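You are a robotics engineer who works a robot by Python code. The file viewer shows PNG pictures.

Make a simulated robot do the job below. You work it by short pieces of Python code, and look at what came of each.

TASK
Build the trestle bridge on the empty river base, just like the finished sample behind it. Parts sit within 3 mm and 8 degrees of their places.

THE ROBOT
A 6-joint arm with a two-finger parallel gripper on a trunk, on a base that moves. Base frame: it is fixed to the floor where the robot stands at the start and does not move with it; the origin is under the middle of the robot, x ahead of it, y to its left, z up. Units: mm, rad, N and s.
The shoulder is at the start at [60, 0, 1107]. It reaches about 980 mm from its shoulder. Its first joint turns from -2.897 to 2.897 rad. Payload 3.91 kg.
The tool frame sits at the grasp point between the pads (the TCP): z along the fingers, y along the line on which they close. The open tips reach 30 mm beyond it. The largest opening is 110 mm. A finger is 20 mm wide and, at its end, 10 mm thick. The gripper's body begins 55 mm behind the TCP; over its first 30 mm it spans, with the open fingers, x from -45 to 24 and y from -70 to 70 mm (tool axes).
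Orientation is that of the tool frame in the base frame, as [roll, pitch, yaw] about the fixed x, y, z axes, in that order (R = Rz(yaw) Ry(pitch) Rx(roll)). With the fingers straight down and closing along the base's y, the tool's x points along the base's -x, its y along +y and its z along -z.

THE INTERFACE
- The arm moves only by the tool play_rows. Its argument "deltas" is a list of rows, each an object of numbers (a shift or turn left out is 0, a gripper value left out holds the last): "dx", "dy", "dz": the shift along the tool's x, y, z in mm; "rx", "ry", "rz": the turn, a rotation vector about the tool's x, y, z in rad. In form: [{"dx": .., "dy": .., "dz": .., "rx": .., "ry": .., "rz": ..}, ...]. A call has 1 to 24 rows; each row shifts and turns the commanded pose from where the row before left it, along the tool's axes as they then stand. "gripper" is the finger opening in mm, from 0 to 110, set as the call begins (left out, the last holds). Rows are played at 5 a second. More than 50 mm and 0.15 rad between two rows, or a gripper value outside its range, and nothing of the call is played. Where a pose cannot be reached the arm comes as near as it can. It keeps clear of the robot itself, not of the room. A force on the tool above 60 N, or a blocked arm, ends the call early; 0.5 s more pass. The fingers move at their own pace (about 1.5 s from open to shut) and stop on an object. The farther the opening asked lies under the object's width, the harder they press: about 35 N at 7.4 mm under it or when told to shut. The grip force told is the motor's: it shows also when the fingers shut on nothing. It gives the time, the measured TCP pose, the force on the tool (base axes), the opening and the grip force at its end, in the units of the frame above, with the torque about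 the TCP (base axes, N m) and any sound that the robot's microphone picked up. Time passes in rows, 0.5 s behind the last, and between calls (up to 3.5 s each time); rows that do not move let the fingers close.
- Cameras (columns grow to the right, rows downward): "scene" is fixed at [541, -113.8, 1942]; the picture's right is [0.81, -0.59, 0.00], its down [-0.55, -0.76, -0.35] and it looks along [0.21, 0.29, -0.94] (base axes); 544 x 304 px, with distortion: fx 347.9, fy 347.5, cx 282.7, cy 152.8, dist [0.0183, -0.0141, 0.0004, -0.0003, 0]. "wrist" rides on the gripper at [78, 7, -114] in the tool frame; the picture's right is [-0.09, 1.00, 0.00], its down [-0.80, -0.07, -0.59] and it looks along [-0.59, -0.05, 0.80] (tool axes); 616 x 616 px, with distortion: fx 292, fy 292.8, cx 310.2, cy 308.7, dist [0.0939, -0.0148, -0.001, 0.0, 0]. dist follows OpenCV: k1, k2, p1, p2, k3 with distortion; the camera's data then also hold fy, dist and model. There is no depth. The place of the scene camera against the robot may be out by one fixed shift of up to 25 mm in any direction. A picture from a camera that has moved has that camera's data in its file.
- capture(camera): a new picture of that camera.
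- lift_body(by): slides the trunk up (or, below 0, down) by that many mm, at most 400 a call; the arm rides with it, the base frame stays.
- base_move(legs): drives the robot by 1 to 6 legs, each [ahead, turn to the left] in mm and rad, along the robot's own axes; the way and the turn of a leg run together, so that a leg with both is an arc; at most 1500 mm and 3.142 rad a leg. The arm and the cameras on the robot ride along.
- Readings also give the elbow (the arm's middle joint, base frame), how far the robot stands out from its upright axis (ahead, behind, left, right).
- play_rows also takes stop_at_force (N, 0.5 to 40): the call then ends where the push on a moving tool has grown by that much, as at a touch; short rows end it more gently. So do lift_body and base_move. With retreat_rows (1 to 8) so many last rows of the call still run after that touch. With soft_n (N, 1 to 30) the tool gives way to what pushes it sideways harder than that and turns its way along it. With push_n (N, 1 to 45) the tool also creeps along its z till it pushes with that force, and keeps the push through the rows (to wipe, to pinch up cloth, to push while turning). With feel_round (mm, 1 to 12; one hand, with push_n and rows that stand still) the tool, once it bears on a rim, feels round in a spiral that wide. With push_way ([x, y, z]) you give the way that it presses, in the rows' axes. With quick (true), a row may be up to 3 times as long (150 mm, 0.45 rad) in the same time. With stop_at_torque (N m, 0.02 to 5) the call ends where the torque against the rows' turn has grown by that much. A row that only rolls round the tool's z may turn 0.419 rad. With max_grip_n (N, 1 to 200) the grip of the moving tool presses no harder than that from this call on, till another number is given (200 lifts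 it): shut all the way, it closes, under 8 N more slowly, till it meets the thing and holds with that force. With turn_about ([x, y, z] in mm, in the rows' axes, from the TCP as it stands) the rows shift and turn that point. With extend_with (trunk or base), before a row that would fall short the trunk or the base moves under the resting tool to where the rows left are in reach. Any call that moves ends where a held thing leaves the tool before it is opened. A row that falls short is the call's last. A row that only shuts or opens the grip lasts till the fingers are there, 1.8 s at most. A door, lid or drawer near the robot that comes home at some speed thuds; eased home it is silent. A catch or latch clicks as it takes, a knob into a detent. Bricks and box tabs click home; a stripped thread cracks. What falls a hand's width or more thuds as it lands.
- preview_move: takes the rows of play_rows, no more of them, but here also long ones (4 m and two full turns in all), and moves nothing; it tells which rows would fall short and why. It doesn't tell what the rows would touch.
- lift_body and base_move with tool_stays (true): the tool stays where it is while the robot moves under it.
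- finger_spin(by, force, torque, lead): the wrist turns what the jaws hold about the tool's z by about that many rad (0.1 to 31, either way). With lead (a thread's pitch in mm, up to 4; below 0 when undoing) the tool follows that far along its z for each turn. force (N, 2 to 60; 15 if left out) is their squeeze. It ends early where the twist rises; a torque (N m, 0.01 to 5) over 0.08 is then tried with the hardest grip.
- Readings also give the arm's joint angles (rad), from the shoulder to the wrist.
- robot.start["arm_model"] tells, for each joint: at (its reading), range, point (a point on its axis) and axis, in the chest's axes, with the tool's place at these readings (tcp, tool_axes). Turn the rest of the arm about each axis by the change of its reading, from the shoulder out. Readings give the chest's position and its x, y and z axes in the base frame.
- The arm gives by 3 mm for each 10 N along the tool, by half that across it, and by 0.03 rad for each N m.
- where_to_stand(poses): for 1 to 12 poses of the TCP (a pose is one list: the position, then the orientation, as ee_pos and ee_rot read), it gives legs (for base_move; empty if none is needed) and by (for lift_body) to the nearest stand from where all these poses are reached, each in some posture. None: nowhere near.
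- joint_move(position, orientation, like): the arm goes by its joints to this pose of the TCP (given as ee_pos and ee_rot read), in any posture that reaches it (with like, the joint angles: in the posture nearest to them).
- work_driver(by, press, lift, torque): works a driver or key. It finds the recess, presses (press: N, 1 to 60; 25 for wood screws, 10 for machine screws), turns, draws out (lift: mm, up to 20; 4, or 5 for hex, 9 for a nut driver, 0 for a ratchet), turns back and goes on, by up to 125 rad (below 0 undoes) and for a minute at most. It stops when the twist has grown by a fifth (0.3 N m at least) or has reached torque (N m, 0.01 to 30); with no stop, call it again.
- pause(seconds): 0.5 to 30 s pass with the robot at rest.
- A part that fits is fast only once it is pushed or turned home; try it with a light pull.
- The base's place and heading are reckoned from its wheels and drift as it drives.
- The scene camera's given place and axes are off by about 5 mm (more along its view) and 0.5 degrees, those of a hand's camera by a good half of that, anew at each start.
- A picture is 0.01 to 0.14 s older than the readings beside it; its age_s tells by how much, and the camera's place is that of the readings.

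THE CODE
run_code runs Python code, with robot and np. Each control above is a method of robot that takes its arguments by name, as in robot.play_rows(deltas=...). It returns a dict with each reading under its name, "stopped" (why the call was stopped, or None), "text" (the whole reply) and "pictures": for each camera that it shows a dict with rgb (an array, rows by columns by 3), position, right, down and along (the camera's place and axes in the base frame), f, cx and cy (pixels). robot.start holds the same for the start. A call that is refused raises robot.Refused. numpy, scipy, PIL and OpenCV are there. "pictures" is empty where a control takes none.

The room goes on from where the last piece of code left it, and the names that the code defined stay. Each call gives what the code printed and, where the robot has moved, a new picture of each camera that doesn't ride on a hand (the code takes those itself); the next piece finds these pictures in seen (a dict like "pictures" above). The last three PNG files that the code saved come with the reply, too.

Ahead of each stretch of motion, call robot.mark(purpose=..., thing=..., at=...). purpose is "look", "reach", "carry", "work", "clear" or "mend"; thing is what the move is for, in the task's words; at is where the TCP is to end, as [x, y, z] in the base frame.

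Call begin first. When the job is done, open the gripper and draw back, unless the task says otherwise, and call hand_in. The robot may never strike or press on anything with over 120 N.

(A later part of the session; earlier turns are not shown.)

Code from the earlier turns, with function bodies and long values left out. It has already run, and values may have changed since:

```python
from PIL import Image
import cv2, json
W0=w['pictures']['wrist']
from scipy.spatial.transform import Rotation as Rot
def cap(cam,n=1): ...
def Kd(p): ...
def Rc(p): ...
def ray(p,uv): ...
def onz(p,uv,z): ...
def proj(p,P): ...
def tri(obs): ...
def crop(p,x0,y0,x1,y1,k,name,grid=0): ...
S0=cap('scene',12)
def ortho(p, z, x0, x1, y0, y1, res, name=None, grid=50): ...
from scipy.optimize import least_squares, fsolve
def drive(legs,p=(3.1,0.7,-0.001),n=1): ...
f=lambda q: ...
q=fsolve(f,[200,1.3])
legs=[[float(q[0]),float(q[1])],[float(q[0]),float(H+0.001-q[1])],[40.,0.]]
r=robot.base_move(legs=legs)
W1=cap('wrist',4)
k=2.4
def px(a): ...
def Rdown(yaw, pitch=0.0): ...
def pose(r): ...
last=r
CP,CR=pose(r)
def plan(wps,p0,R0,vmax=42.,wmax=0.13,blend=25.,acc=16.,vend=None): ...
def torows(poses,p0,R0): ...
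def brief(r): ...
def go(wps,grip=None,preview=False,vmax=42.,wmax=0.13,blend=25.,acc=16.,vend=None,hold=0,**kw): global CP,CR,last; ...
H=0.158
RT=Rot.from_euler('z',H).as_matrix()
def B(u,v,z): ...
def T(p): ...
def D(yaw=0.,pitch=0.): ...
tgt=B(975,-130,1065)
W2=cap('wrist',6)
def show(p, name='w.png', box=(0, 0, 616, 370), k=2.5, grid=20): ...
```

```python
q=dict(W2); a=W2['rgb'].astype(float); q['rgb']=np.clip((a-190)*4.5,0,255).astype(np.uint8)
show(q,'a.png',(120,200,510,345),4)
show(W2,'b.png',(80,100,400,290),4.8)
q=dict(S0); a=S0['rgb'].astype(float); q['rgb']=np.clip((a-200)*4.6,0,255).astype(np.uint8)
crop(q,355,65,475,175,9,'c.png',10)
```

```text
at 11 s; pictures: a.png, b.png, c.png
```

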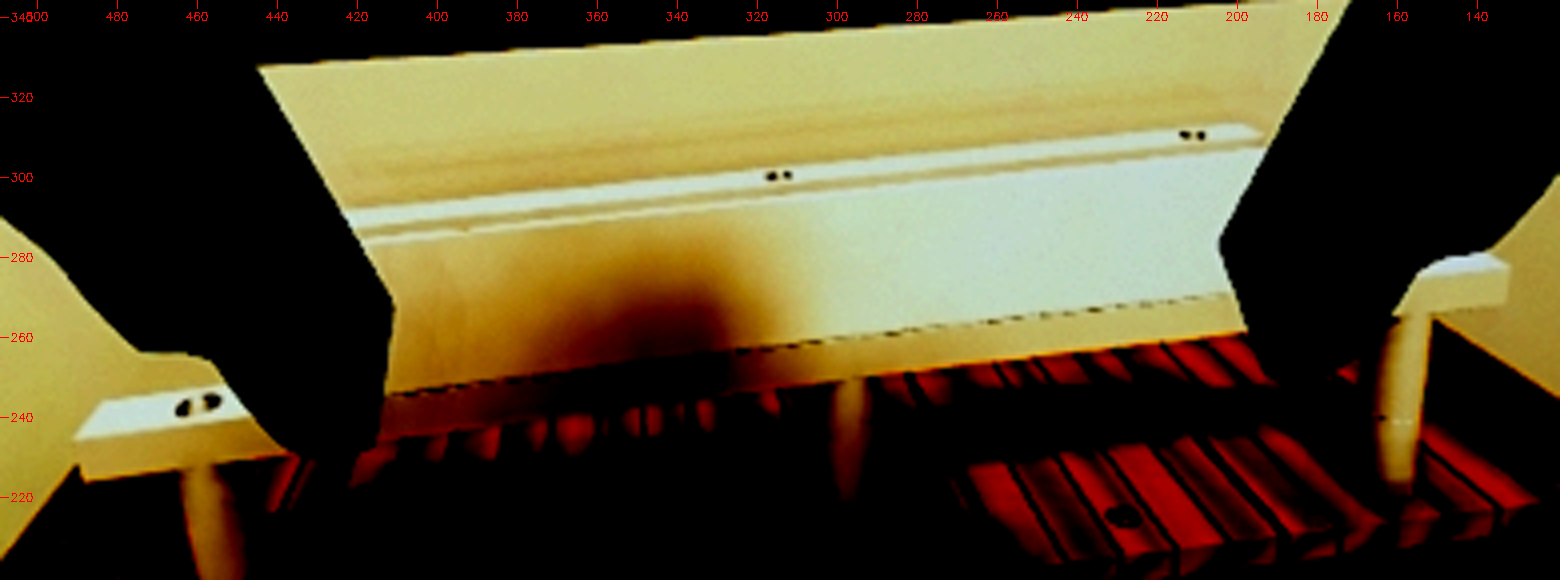

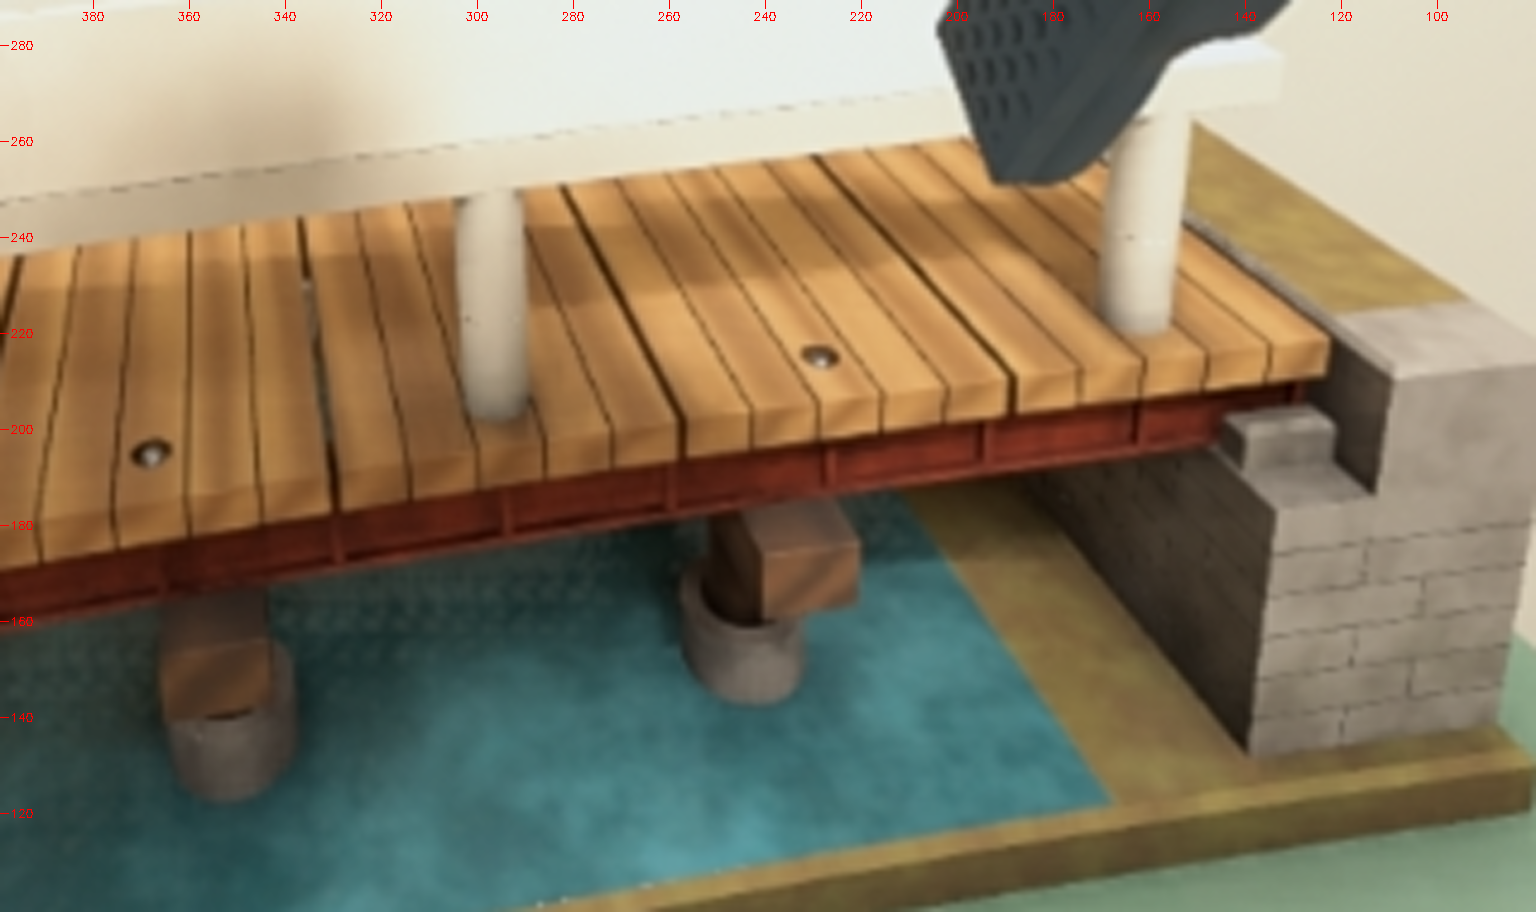

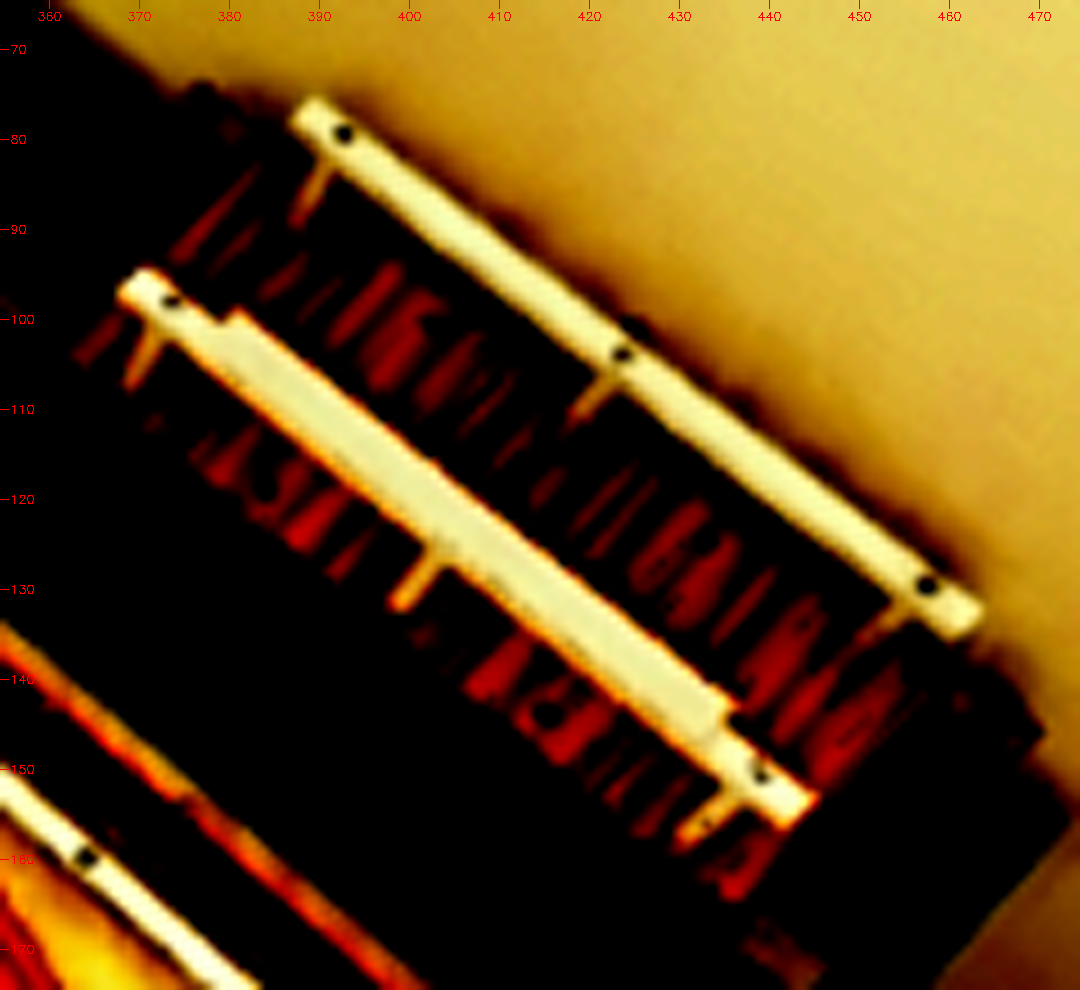

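```python
show(W1,'a.png',(150,270,350,345),7,10)
show(W2,'b.png',(20,0,320,100),5,10)
show(W1,'c.png',(0,20,300,250),5,10)
```

```text
at 11 s; pictures: a.png, b.png, c.png
```

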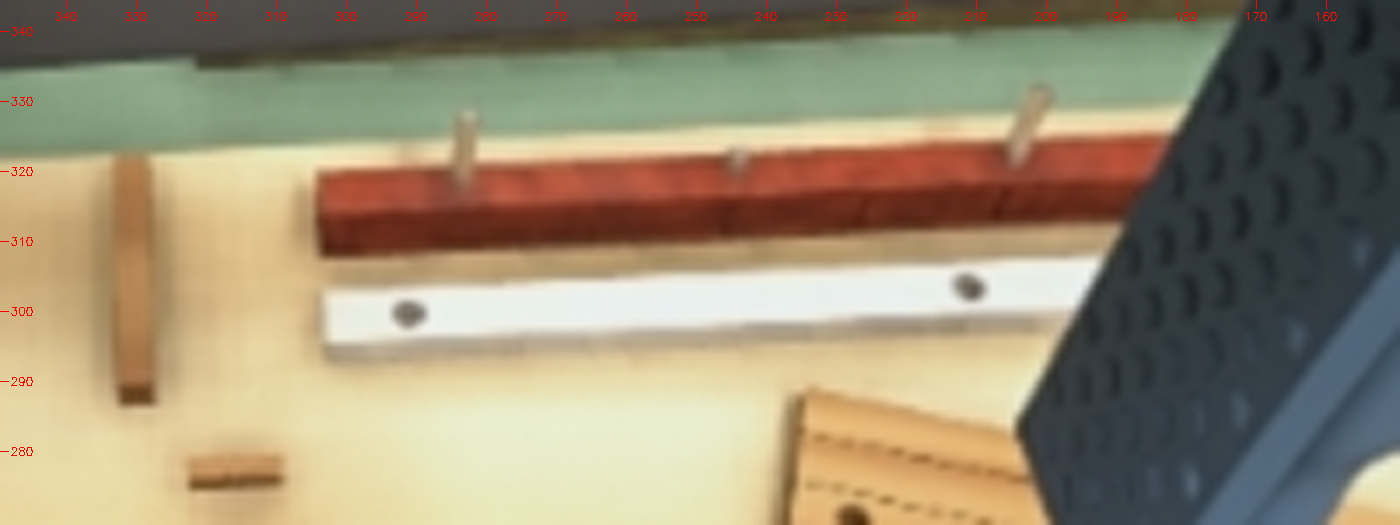

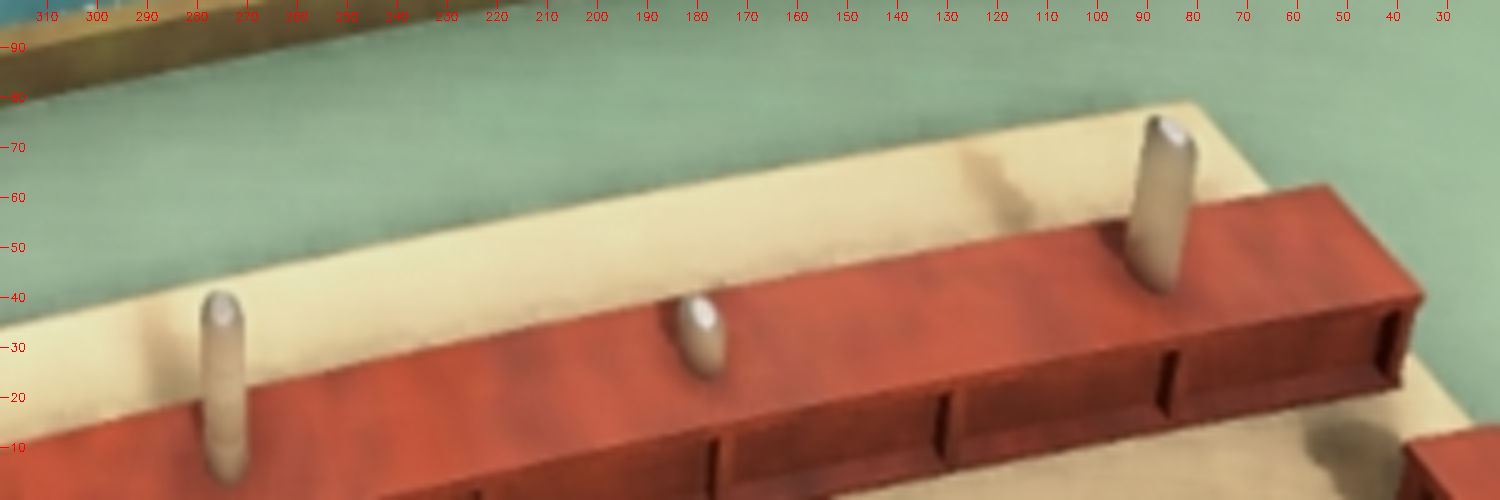

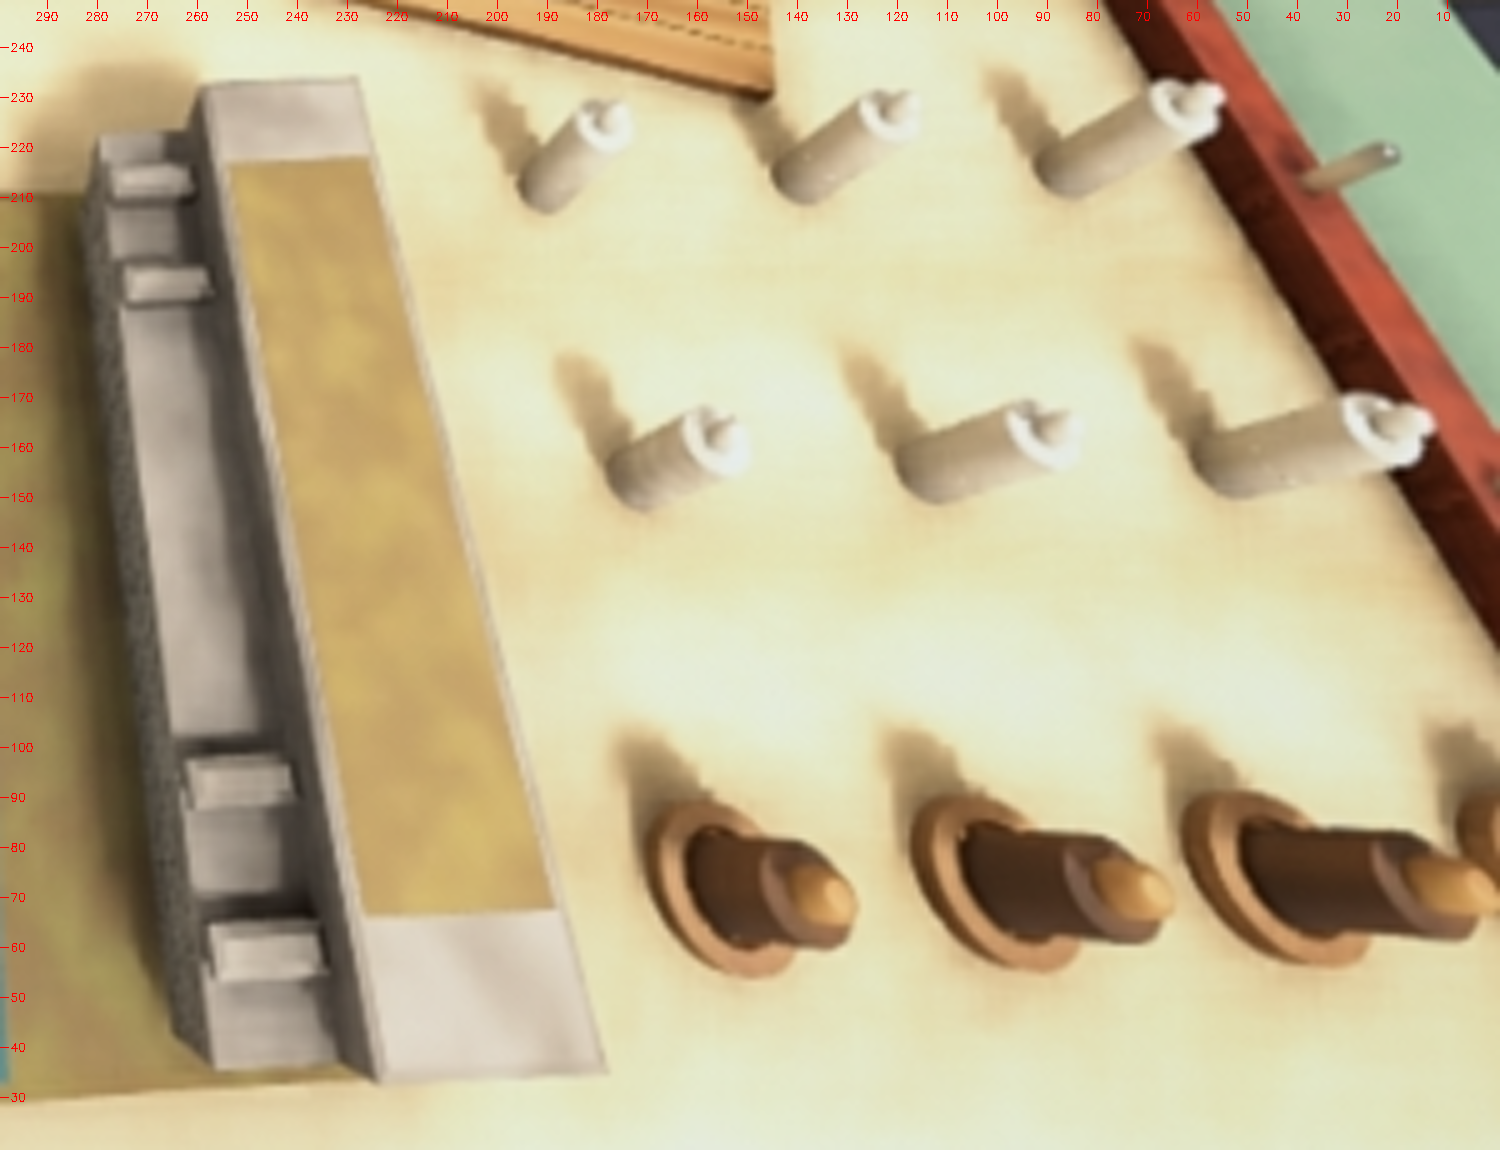

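```python
for nm,a,b in [('peg tip',(200.7,331.0),(275,37)),('peg base',(204,321.7),(274,7)),('sample corner bottom',(321.5,334.5),(537,25))]:
    X,e=tri([(W1,a),(W2,b)]); print(nm,T(X),e)
for z in (830,840,850):
    print(z,'rings',T(onz(W1,[(154,72),(98,73),(42,74)],z+5)).tolist())
print(T(W1['position']),T(W2['position']))
```

```text
peg tip [ 961.26 -142.    920.99] [array([-0., -0.]), array([0. , 0.1])]
peg base [ 958.58 -141.59  903.57] [array([0.1, 0.1]), array([-0.3, -0.4])]
sample corner bottom [1025.9    30.5   865.16] [array([-0.2, -0.7]), array([-0.1,  2.4])]
830 rings [[679.694166850047, -132.28211543635598, 835.0], [679.6180091590084, -189.4626981259459, 835.0], [679.8968317203464, -245.72954121089302, 835.0]]
840 rings [[680.0133281109194, -128.29074361697246, 845.0], [679.9390402379764, -184.0674327958924, 845.0], [680.2110171680515, -238.95281643853778, 845.0]]
850 rings [[680.3324893717917, -124.29937179758898, 855.0], [680.2600713169446, -178.67216746583887, 855.0], [680.5252026157567, -232.17609166618263, 855.0]]
[ 692.69   30.29 1242.3 ] [ 849.32 -114.76 1112.7 ]
at 11 s; pictures: none, as the robot has not moved
```

```python
W1['r']=r
tgt=B(684,-110,1030)
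robot.mark(purpose='reach',thing='first pile',at=B(684,-110,945).tolist())
go([(tgt,D())],grip=40)
W3=cap('wrist',6); W3['r']=last
show(W3)
```

```text
Traceback (most recent call last):
  File "code11", line 5, in <module>
    go([(tgt,D())],grip=40)
    ~~^^^^^^^^^^^^^^^^^^^^^
  File "code6", line 65, in go
    last=robot.play_rows(deltas=rows,**kw)
Refused: a row must be an object with the names that the interface gives
at 11 s; pictures: none, as the robot has not moved
```

```python
def go(wps,grip=None,preview=False,vmax=42.,wmax=0.13,blend=25.,acc=16.,vend=None,hold=0,**kw):
    global CP,CR,last
    ps=plan(wps,CP,CR,vmax,wmax,blend,acc,vend); ps=ps+[ps[-1]]*hold
    if preview:
        print(len(ps),'rows'); st=max(1,int(np.ceil(len(ps)/23))); q=ps[::-1][::st][::-1]
        print(robot.preview_move(deltas=torows(q,CP,CR))['text']); return
    if grip is not None: kw['gripper']=float(grip)
    while ps:
        part,ps=ps[:24],ps[24:]
        last=robot.play_rows(deltas=torows(part,CP,CR),**kw)
        if last['stopped']:
            CP,CR=pose(last); break
        CP,CR=part[-1]
    brief(last); p,R=pose(last)
    print('    T',T(p),'err',T(p-CP),np.round(T(Rot.from_matrix(R@CR.T).as_rotvec()),4).tolist())
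    return last
go([(tgt,D())],grip=40)
W3=cap('wrist',6); W3['r']=last
show(W3)
```

```text
t 12.9 pos [692.1, 0.1, 1029.1] rot [-3.141, 0.006, -2.989] F [-0.7, -0.3, -0.1] T [-0.01, 0.0, -0.01] open 40.2 grip 0.1 stop None
    ["joints allow a turn about the tool's z of: [3.665, -2.094]"]
    T [ 683.49 -108.8  1029.1 ] err [-0.51  1.2  -0.9 ] [-0.0006, -0.006, -0.0054]
at 13 s; pictures: scene, w.png
```

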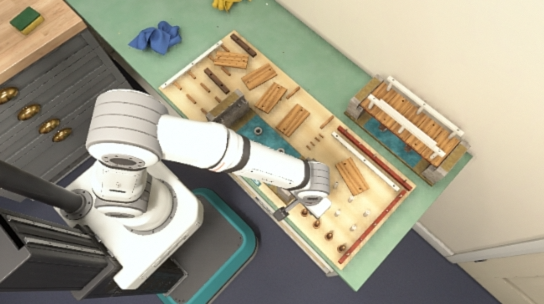

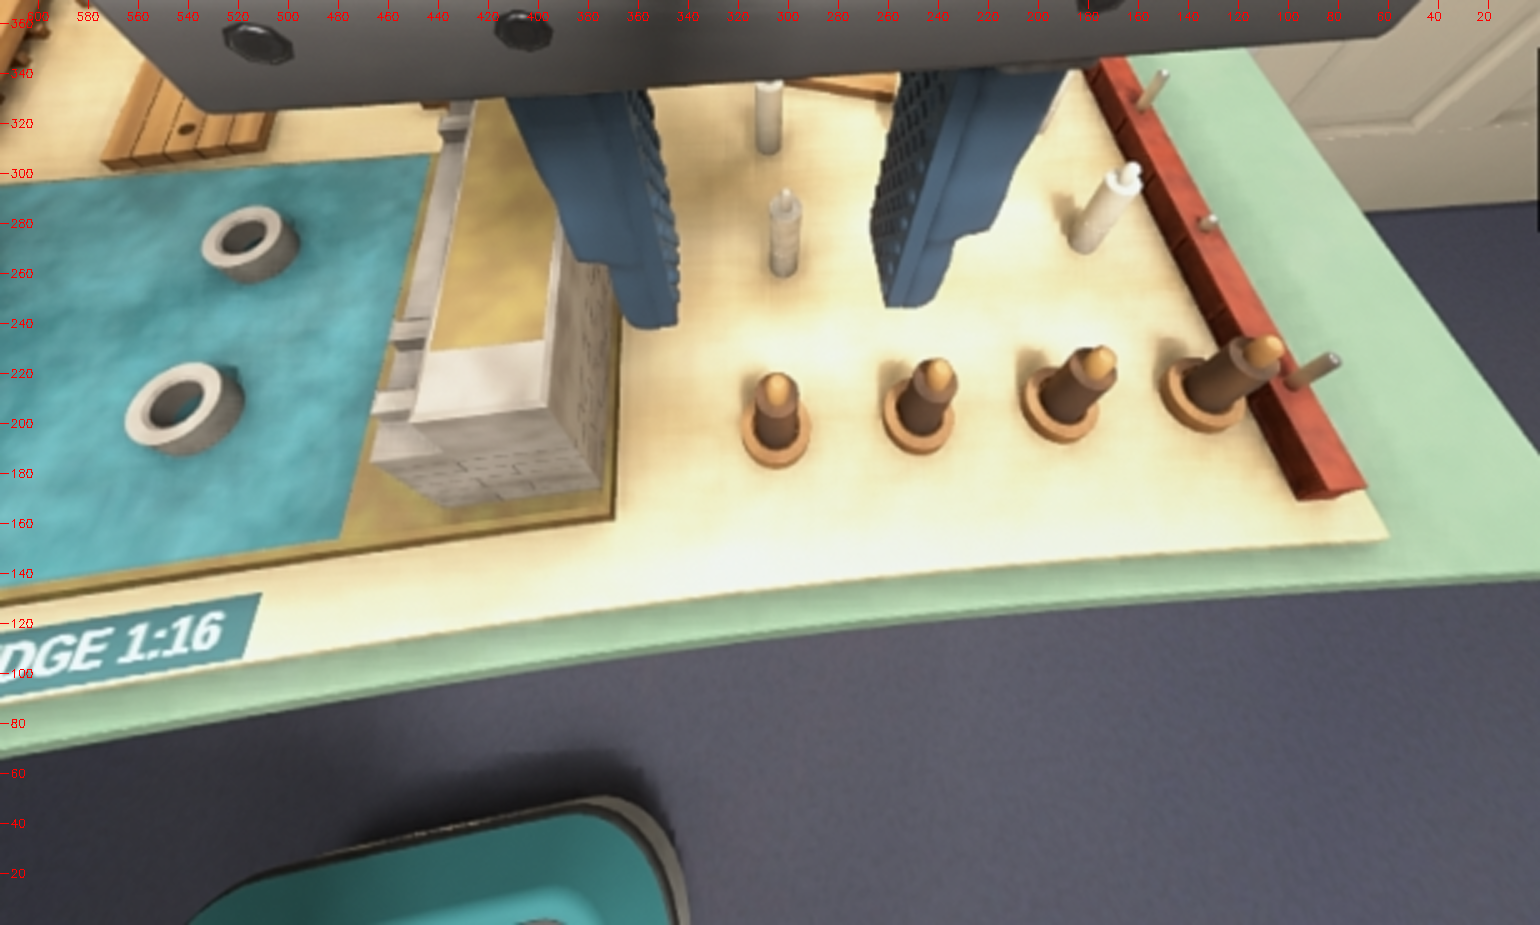

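```python
show(W3,'a.png',(80,150,380,345),5,10)
show(W3,'b.png',(330,130,600,345),5,10)
show(W1,'c.png',(280,0,616,230),4.5,10)
```

```text
at 13 s; pictures: a.png, b.png, c.png
```

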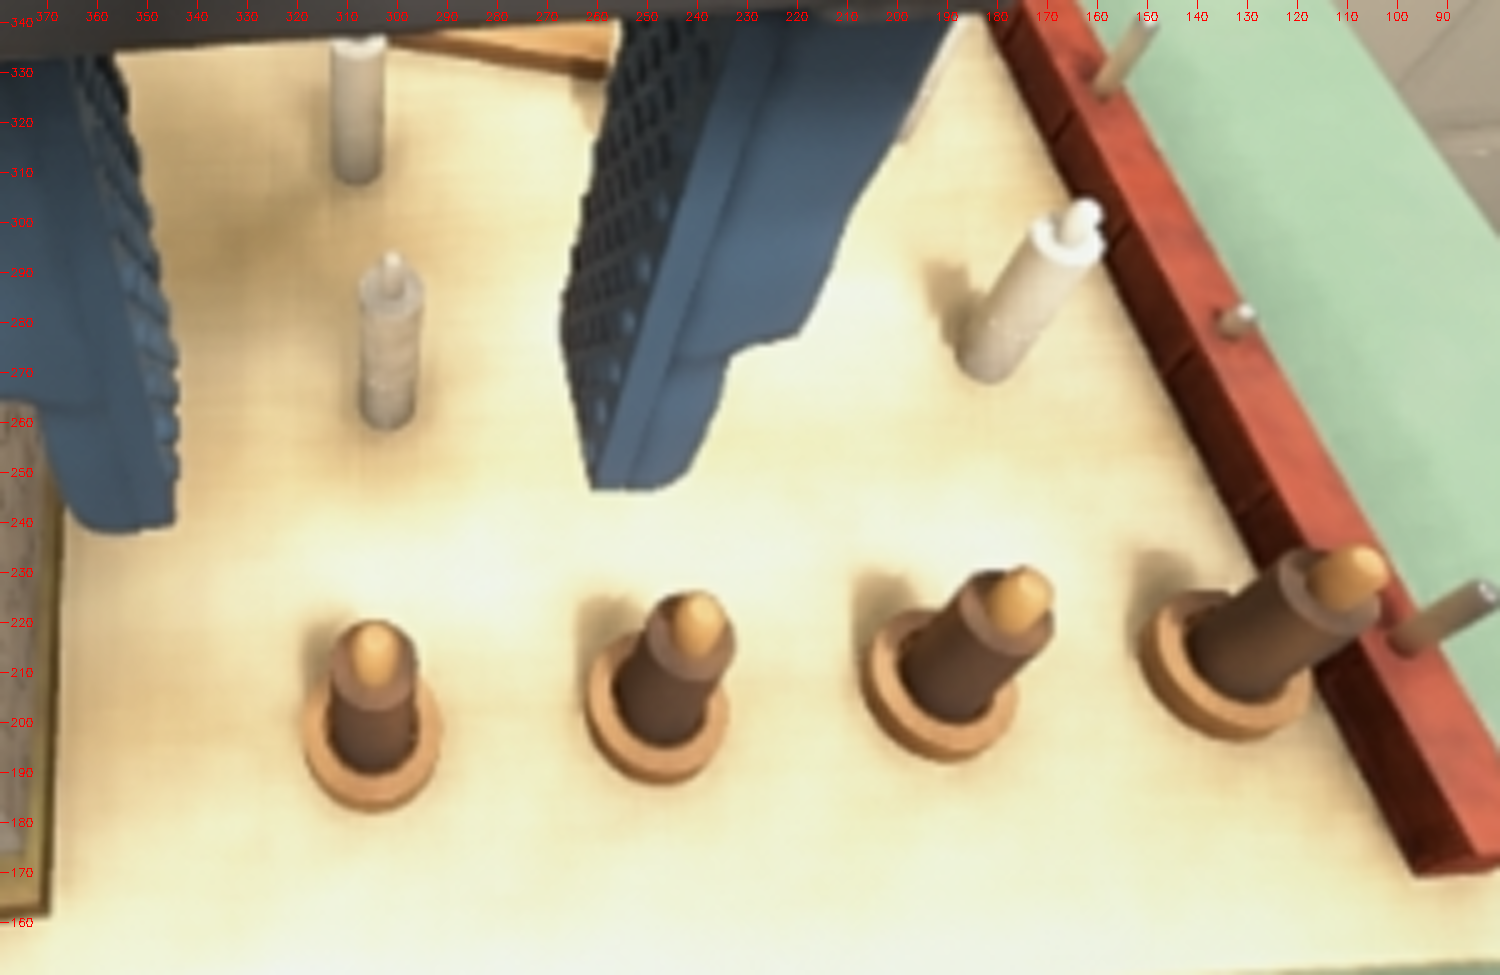

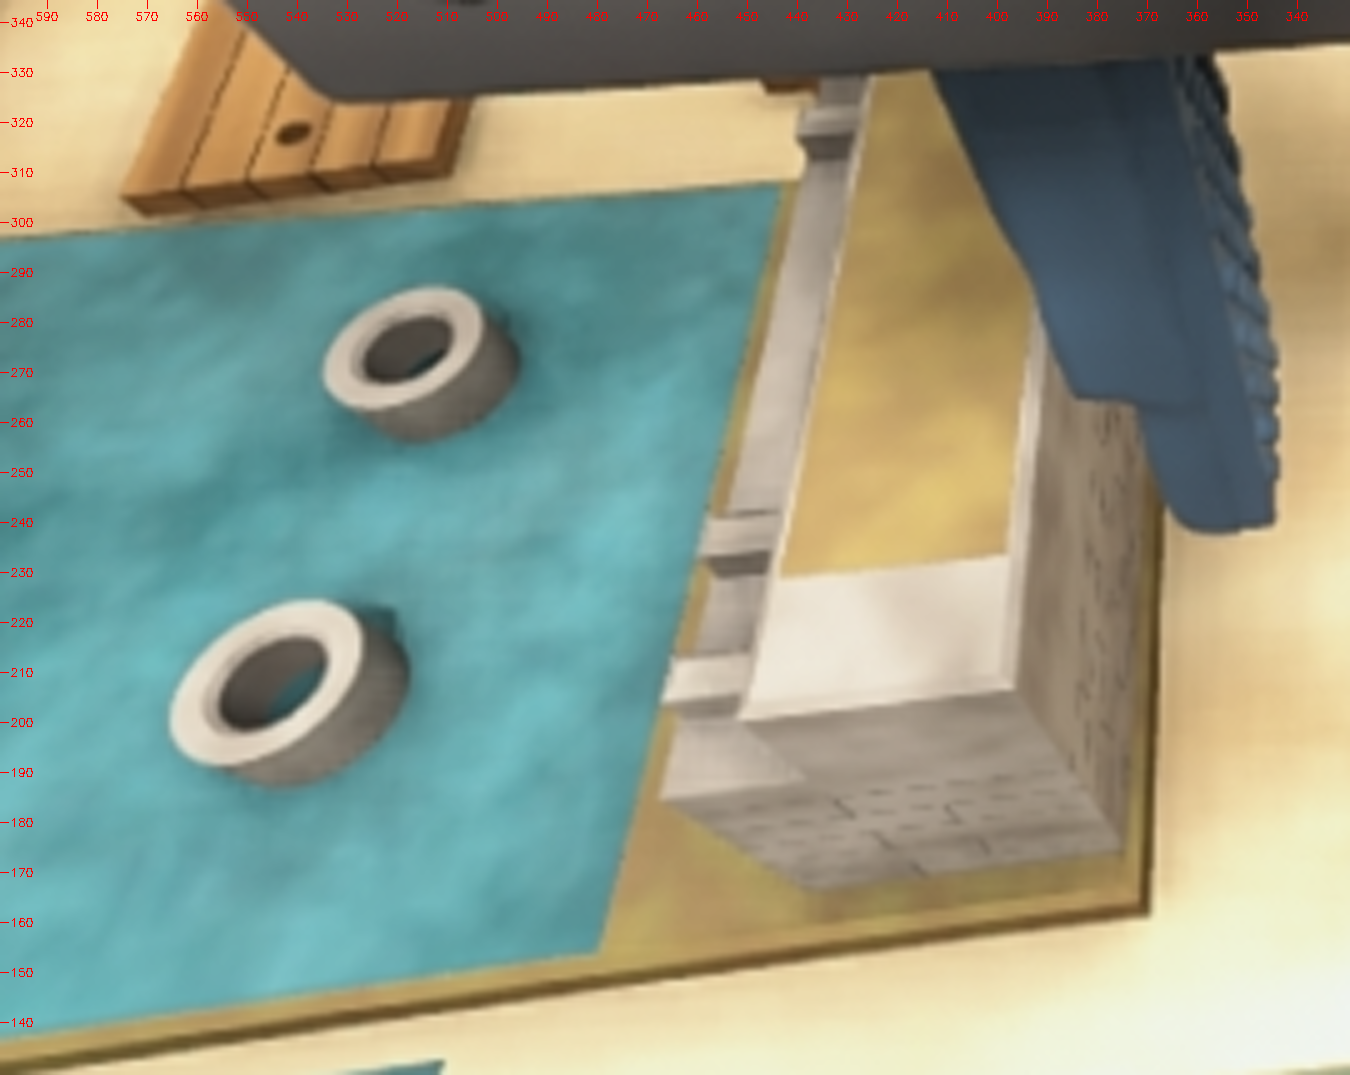

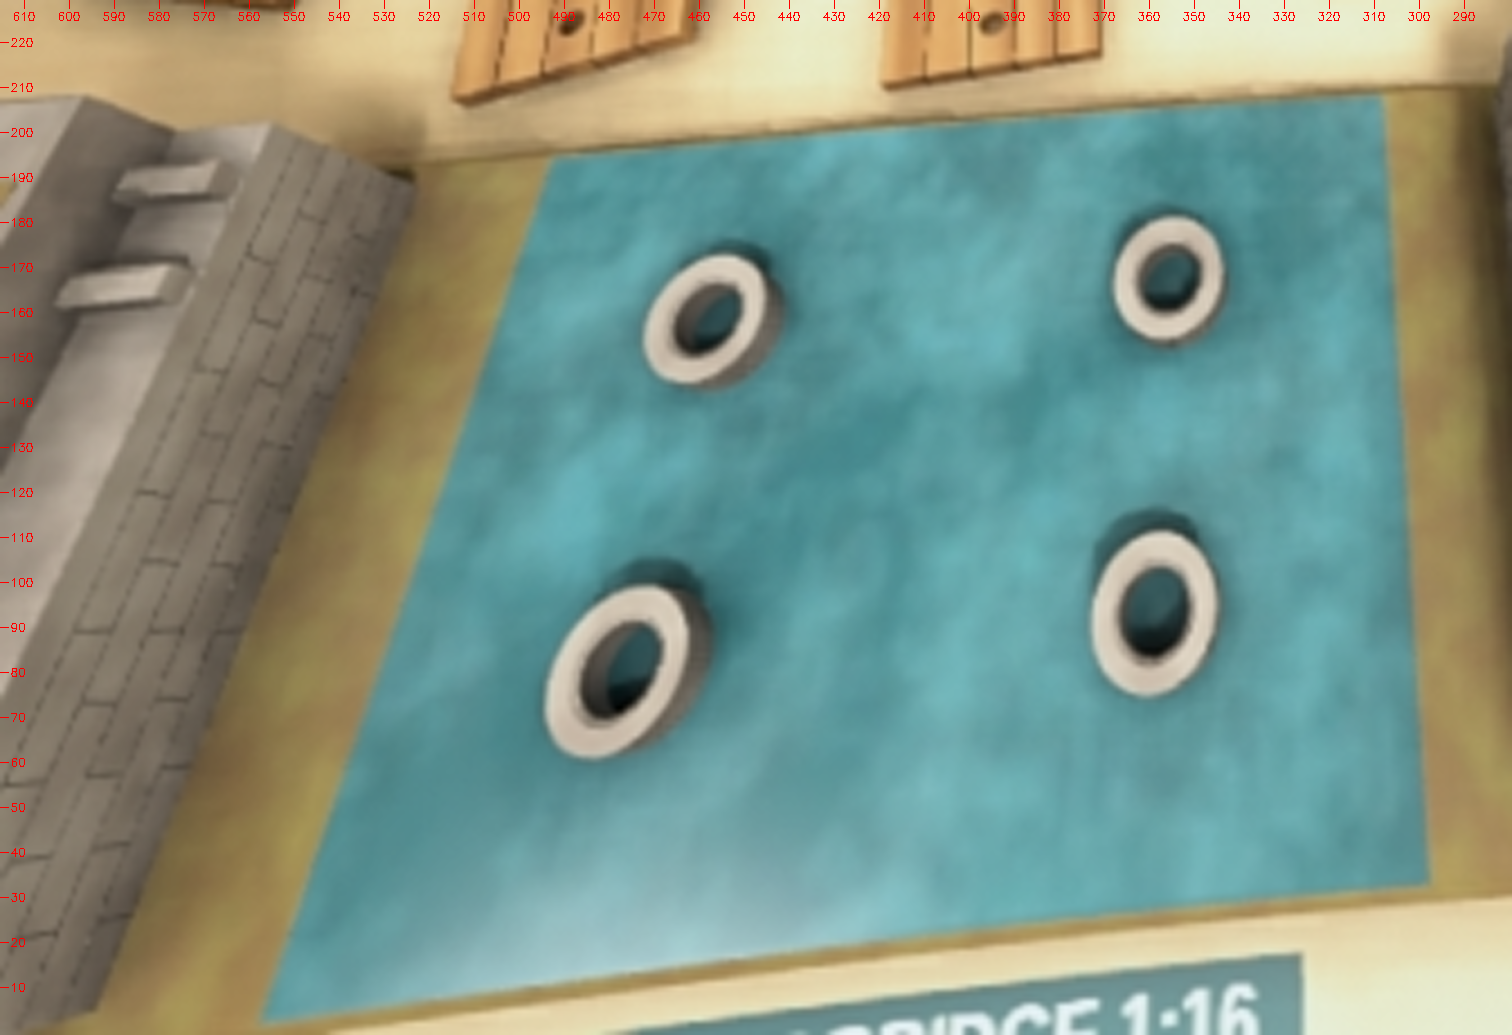

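```python
L=[('sNR',(358.9,93.1),(546.3,207.8)),('sFR',(355.8,167),(518.7,274.8)),
('riverNR',(297.8,32.7),(479.7,154)),('riverFR',(308.2,208.2),(443,307.8)),
('abut top NL',(223.5,33),(451.5,200.3)),('abut top NR',(177.8,35),(396.5,206.8)),('seat',(256.5,35.8),(467,184.8)),
('road NL',(226.5,66),(443.5,228.7)),('road NR',(188.8,67.2),(398,233.7)),
('pile1 top',(138.3,70.3),(304.7,211.3)),('pile2 top',(77,71.3),(241,217.3)),('pile3 top',(14.5,72.5),(178.2,222.3)),
('pile1 tip',(132.5,69),(304.8,216)),('pile2 tip',(68.5,70),(239.3,222)),
('ring1',(154,72),(304.8,199.5)),('ring2',(98.5,73),(247.3,205)),
('post1 top',(156.2,161),(301,286.3)),('post3 top',(23.5,163.3),(165.8,296.5)),('post1 tip',(153,163.5),(300.8,292)),('post1 foot',(171.5,154),(302,263.3)),
('plank hole',(395,224.3),(540.7,317.8)),('plank corner',(419.3,210.5),(575,305.5)),('peg',(21.5,218.7),(149,340.5))]
for nm,a,b in L:
    X,e=tri([(W1,a),(W3,b)]); print(nm,T(X),e)
def cam_in_tool(p):
    q,R=pose(p['r']); return R.T@(np.array(p['position'])-q), R.T@Rc(p)
for p in (W1,W2,W3):
    t,R=cam_in_tool(p); print(t,np.round(Rot.from_matrix(R).as_rotvec(),4).tolist())
```

```text
sNR [702.95  74.23 901.78] [array([ 0.4, -0.8]), array([-0.8,  0.8])]
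sFR [762.47  74.32 901.75] [array([ 0.2, -0.4]), array([-0.4,  0.3])]
riverNR [661.22  21.31 888.08] [array([ 0.2, -0.6]), array([-0.4,  0.6])]
riverFR [805.5   21.74 887.92] [array([ 0.3, -0.5]), array([-0.5,  0.5])]
abut top NL [665.88 -25.79 966.58] [array([ 0.4, -1.3]), array([-1. ,  1.2])]
abut top NR [665.98 -56.22 966.55] [array([ 0.4, -1.1]), array([-0.8,  1. ])]
seat [665.93  -7.46 941.48] [array([ 0.3, -0.9]), array([-0.7,  0.8])]
road NL [681.7  -27.55 967.99] [array([ 0.4, -1.1]), array([-0.8,  1. ])]
road NR [681.73 -53.99 967.95] [array([ 0.3, -0.6]), array([-0.5,  0.6])]
pile1 top [ 680.54 -112.64  914.16] [array([ 0.4, -0.7]), array([-0.5,  0.7])]
pile2 top [ 680.68 -162.48  914.45] [array([ 0.4, -0.5]), array([-0.4,  0.5])]
pile3 top [ 680.99 -211.99  914.71] [array([ 0.7, -0.6]), array([-0.7,  0.7])]
pile1 tip [ 680.21 -112.26  924.99] [array([ 0.3, -0.5]), array([-0.4,  0.5])]
pile2 tip [ 680.21 -161.55  926.15] [array([ 0.5, -0.6]), array([-0.5,  0.7])]
ring1 [ 680.96 -112.95  882.74] [array([ 0.2, -0.4]), array([-0.3,  0.4])]
ring2 [ 681.01 -162.77  883.24] [array([ 0.2, -0.2]), array([-0.2,  0.2])]
post1 top [ 745.32 -122.76  918.25] [array([ 0.4, -0.5]), array([-0.5,  0.5])]
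post3 top [ 745.69 -246.55  917.72] [array([ 0.6, -0.3]), array([-0.5,  0.4])]
post1 tip [ 746.03 -122.77  926.37] [array([ 0.4, -0.5]), array([-0.4,  0.5])]
post1 foot [ 745.53 -123.37  875.61] [array([ 0.8, -1.1]), array([-0.9,  1.1])]
plank hole [834.27 128.89 880.87] [array([ 0.4, -0.4]), array([-0.5,  0.4])]
plank corner [819.36 155.26 881.59] [array([ 0.2, -0.2]), array([-0.3,  0.2])]
peg [ 798.11 -284.77  915.71] [array([ 0.3, -0.1]), array([-0.3,  0.2])]
[  79.05    6.36 -113.55] [-0.4836, -0.5289, 1.5974]
[  76.86    6.16 -111.02] [-0.4798, -0.5267, 1.5968]
[  78.37    7.64 -112.98] [-0.4802, -0.5258, 1.5956]
at 13 s; pictures: none, as the robot has not moved
```

```python
for i in range(3):
    c=robot.capture(camera='wrist'); p=c['pictures']['wrist']
    print({k:v for k,v in c.items() if k!='pictures'}, p['position'].tolist(),p['along'].tolist(),p['right'].tolist(),p['age_s'])
print(W3['position'])
print(last['text'])
W0['r']=robot.start
t,R=cam_in_tool(W0); print(t,np.round(Rot.from_matrix(R).as_rotvec(),4).tolist())
```

```text
{'stopped': None, 'text': 'taken', 'taken': ''} [612.8, -4.3, 1141.6] [0.5972, 0.0383, -0.8012] [-0.0656, 0.9978, -0.0013] 0.036
{'stopped': None, 'text': 'taken', 'taken': ''} [612.8, -4.3, 1141.6] [0.5972, 0.0383, -0.8012] [-0.0656, 0.9978, -0.0013] 0.036
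{'stopped': None, 'text': 'taken', 'taken': ''} [612.8, -4.3, 1141.6] [0.5972, 0.0383, -0.8012] [-0.0656, 0.9978, -0.0013] 0.036
[ 612.8   -4.3 1141.6]
clock: 12.9
ee_pos: [692.1, 0.1, 1029.1]
ee_rot: [-3.141, 0.006, -2.989]
wrist_force: [-0.7, -0.3, -0.1]
wrist_torque: [-0.01, 0.0, -0.01]
opening: 40.2
grasp_force: 0.1
joint angles: [0.834, 0.321, 0.0, 2.054, 0.003, 0.763, -0.799]
elbow: [464.0, 171.9, 1475.3]
joints allow a turn about the tool's z of: [3.665, -2.094]
trunk travel left (down, up): [-532.0, 78.0]
robot x, y, heading: [278.8, 256.4, 0.193]
stands out: [419.0, 260.0, 270.0, 390.0]
chest position: [275.6, 256.8, 1106.2]
chest axes: [[0.9818, 0.1901, 0.0], [-0.1901, 0.9818, 0.0], [0.0, 0.0, 1.0]]
[  78.39    7.63 -112.57] [-0.4795, -0.5267, 1.5969]
at 13 s; pictures: none, as the robot has not moved
```

```python
def montage(items,name,k=10,cols=4):
    ims=[]
    for p,(x,y),h in items:
        show(p,'_t.png',(int(x)-h,int(y)-h,int(x)+h,int(y)+h),k,10); a=np.array(Image.open('_t.png')); o=np.zeros((2*h*k,2*h*k,3),np.uint8); o[:a.shape[0],:a.shape[1]]=a; ims.append(o)
    while len(ims)%cols: ims.append(np.zeros_like(ims[0]))
    import os; os.remove('_t.png')
    Image.fromarray(np.vstack([np.hstack(ims[i:i+cols]) for i in range(0,len(ims),cols)])).save(name)
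montage([(W1,(425,255),35),(W1,(190,268),35),(W3,(355,260),35),(W3,(255,265),35)],'a.png',10,2)
```

```text
at 13 s; pictures: a.png
```

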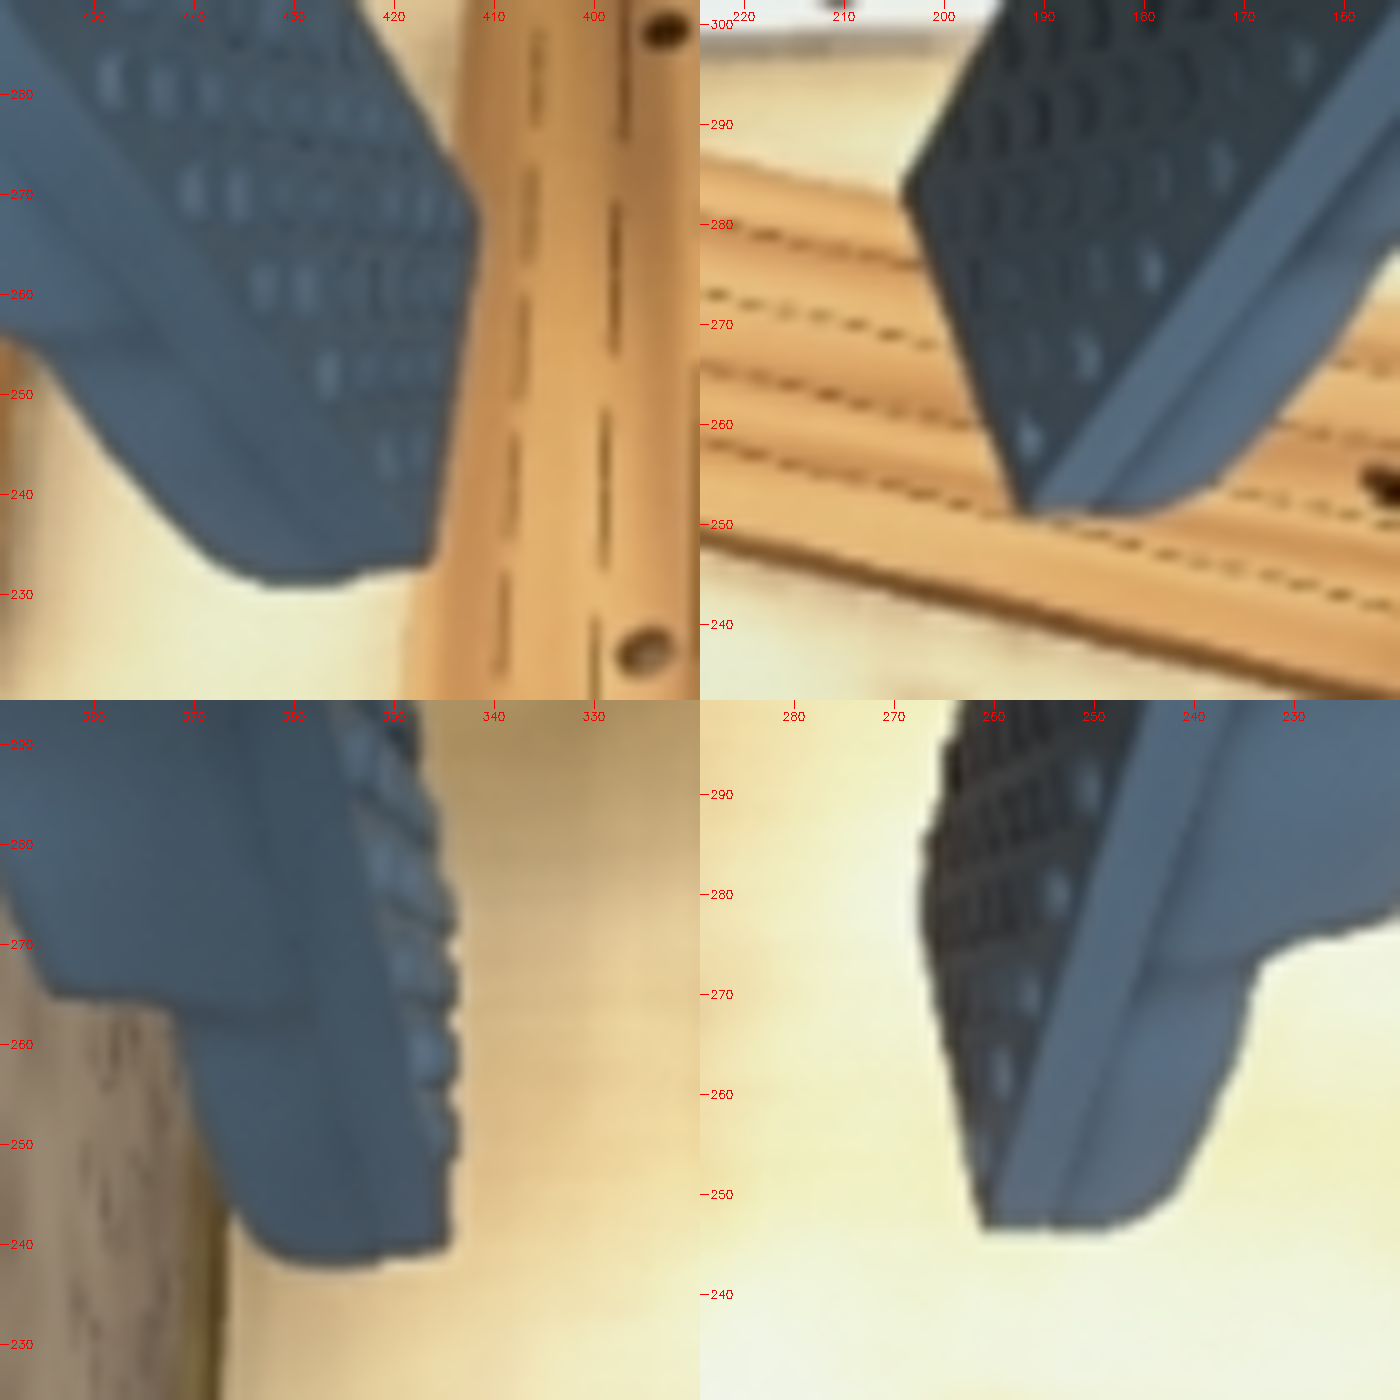

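```python
TC0=np.array([78.2,7.3,-113.4]); RC0=Rot.from_rotvec([-0.4800,-0.5265,1.5965]).as_matrix()
def toolpose(p):
    R=Rc(p)@RC0.T; return np.array(p['position'])-R@TC0,R
HE=np.zeros(6)
def fixv(p,he=None,dv=None):
    "view in table axes with the corrected mount"
    he=HE if he is None else he
    q,R=toolpose(p); q=T(q); R=RT.T@R
    if dv is not None: q=q+dv[:3]; R=Rot.from_rotvec(dv[3:]).as_matrix()@R
    Rn=R@RC0@Rot.from_rotvec(he[3:]).as_matrix()
    o=dict(p); o.update(position=q+R@(TC0+he[:3]),right=Rn[:,0],down=Rn[:,1],along=Rn[:,2],tp=q,tR=R); return o
def toolview(p,he=None):
    he=HE if he is None else he
    Rn=RC0@Rot.from_rotvec(he[3:]).as_matrix(); o=dict(p); o.update(position=TC0+he[:3],right=Rn[:,0],down=Rn[:,1],along=Rn[:,2]); return o
FP=[(110.2,1,1,(416,232.8)),(110.2,-1,1,(411.2,267.5)),(110.2,1,-1,(192.6,250.6)),(110.2,-1,-1,(204.4,283.3)),(40.2,1,1,(344.3,239.5)),(40.2,1,-1,(261.2,246.3))]
tv=toolview(W1)
for o,sx,sy,uv in FP: print(proj(tv,[sx*10,sy*o/2,30]),uv)
OBS=[[(W1,a),(W3,b)] for nm,a,b in L if 'foot' not in nm]+[[(W1,(200.7,331.0)),(W2,(275,37))],[(W1,(204,321.7)),(W2,(274,7))]]
def resid(x,usef=True):
    he=x[:6]; res=[]; cache={}
    def V(p):
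        if id(p) not in cache: cache[id(p)]=fixv(p,he)
        return cache[id(p)]
    for ob in OBS:
        o=[(V(p),uv) for p,uv in ob]; X,_=tri(o)
        for p,uv in o: res+=list((proj(p,X)-uv)/0.35)
    tv=toolview(W1,he)
    for o,sx,sy,uv in FP: res+=list((proj(tv,[sx*x[6],sy*(o/2+x[7]),x[8]])-uv)/0.4)
    res+=list(he[:3]/2.5)+list(he[3:]/0.005)+[(x[6]-10)/1.5,x[7]/0.7,(x[8]-30)/0.7]
    return np.array(res)
so=least_squares(resid,np.r_[np.zeros(6),10,0,30],x_scale=np.r_[1,1,1,.003,.003,.003,1,1,1])
print(np.round(so.x,4).tolist(),so.cost,np.round(np.sqrt(np.diag(np.linalg.inv(so.jac.T@so.jac))),4).tolist())
print(so.fun[-21:])
```

```text
[414.45 242.95] (416, 232.8)
[409.7  276.72] (411.2, 267.5)
[206.   259.87] (192.6, 250.6)
[216.67 291.2 ] (204.4, 283.3)
[346.09 249.09] (344.3, 239.5)
[270.81 255.19] (261.2, 246.3)
[-7.7981, 0.5008, -1.1648, 0.0094, 0.0104, 0.0025, 9.6698, 1.6741, 27.6083] 35.816248328177714 [0.4646, 0.426, 0.5434, 0.0027, 0.0023, 0.0008, 0.1056, 0.1936, 0.5656]
[-1.03 -0.42 -1.43 -0.45  1.22  1.13  0.52  0.23  2.02 -0.68 -1.26 -0.26
 -3.12  0.2  -0.47  1.88  2.07  0.49 -0.22  2.39 -3.42]
at 13 s; pictures: none, as the robot has not moved
```

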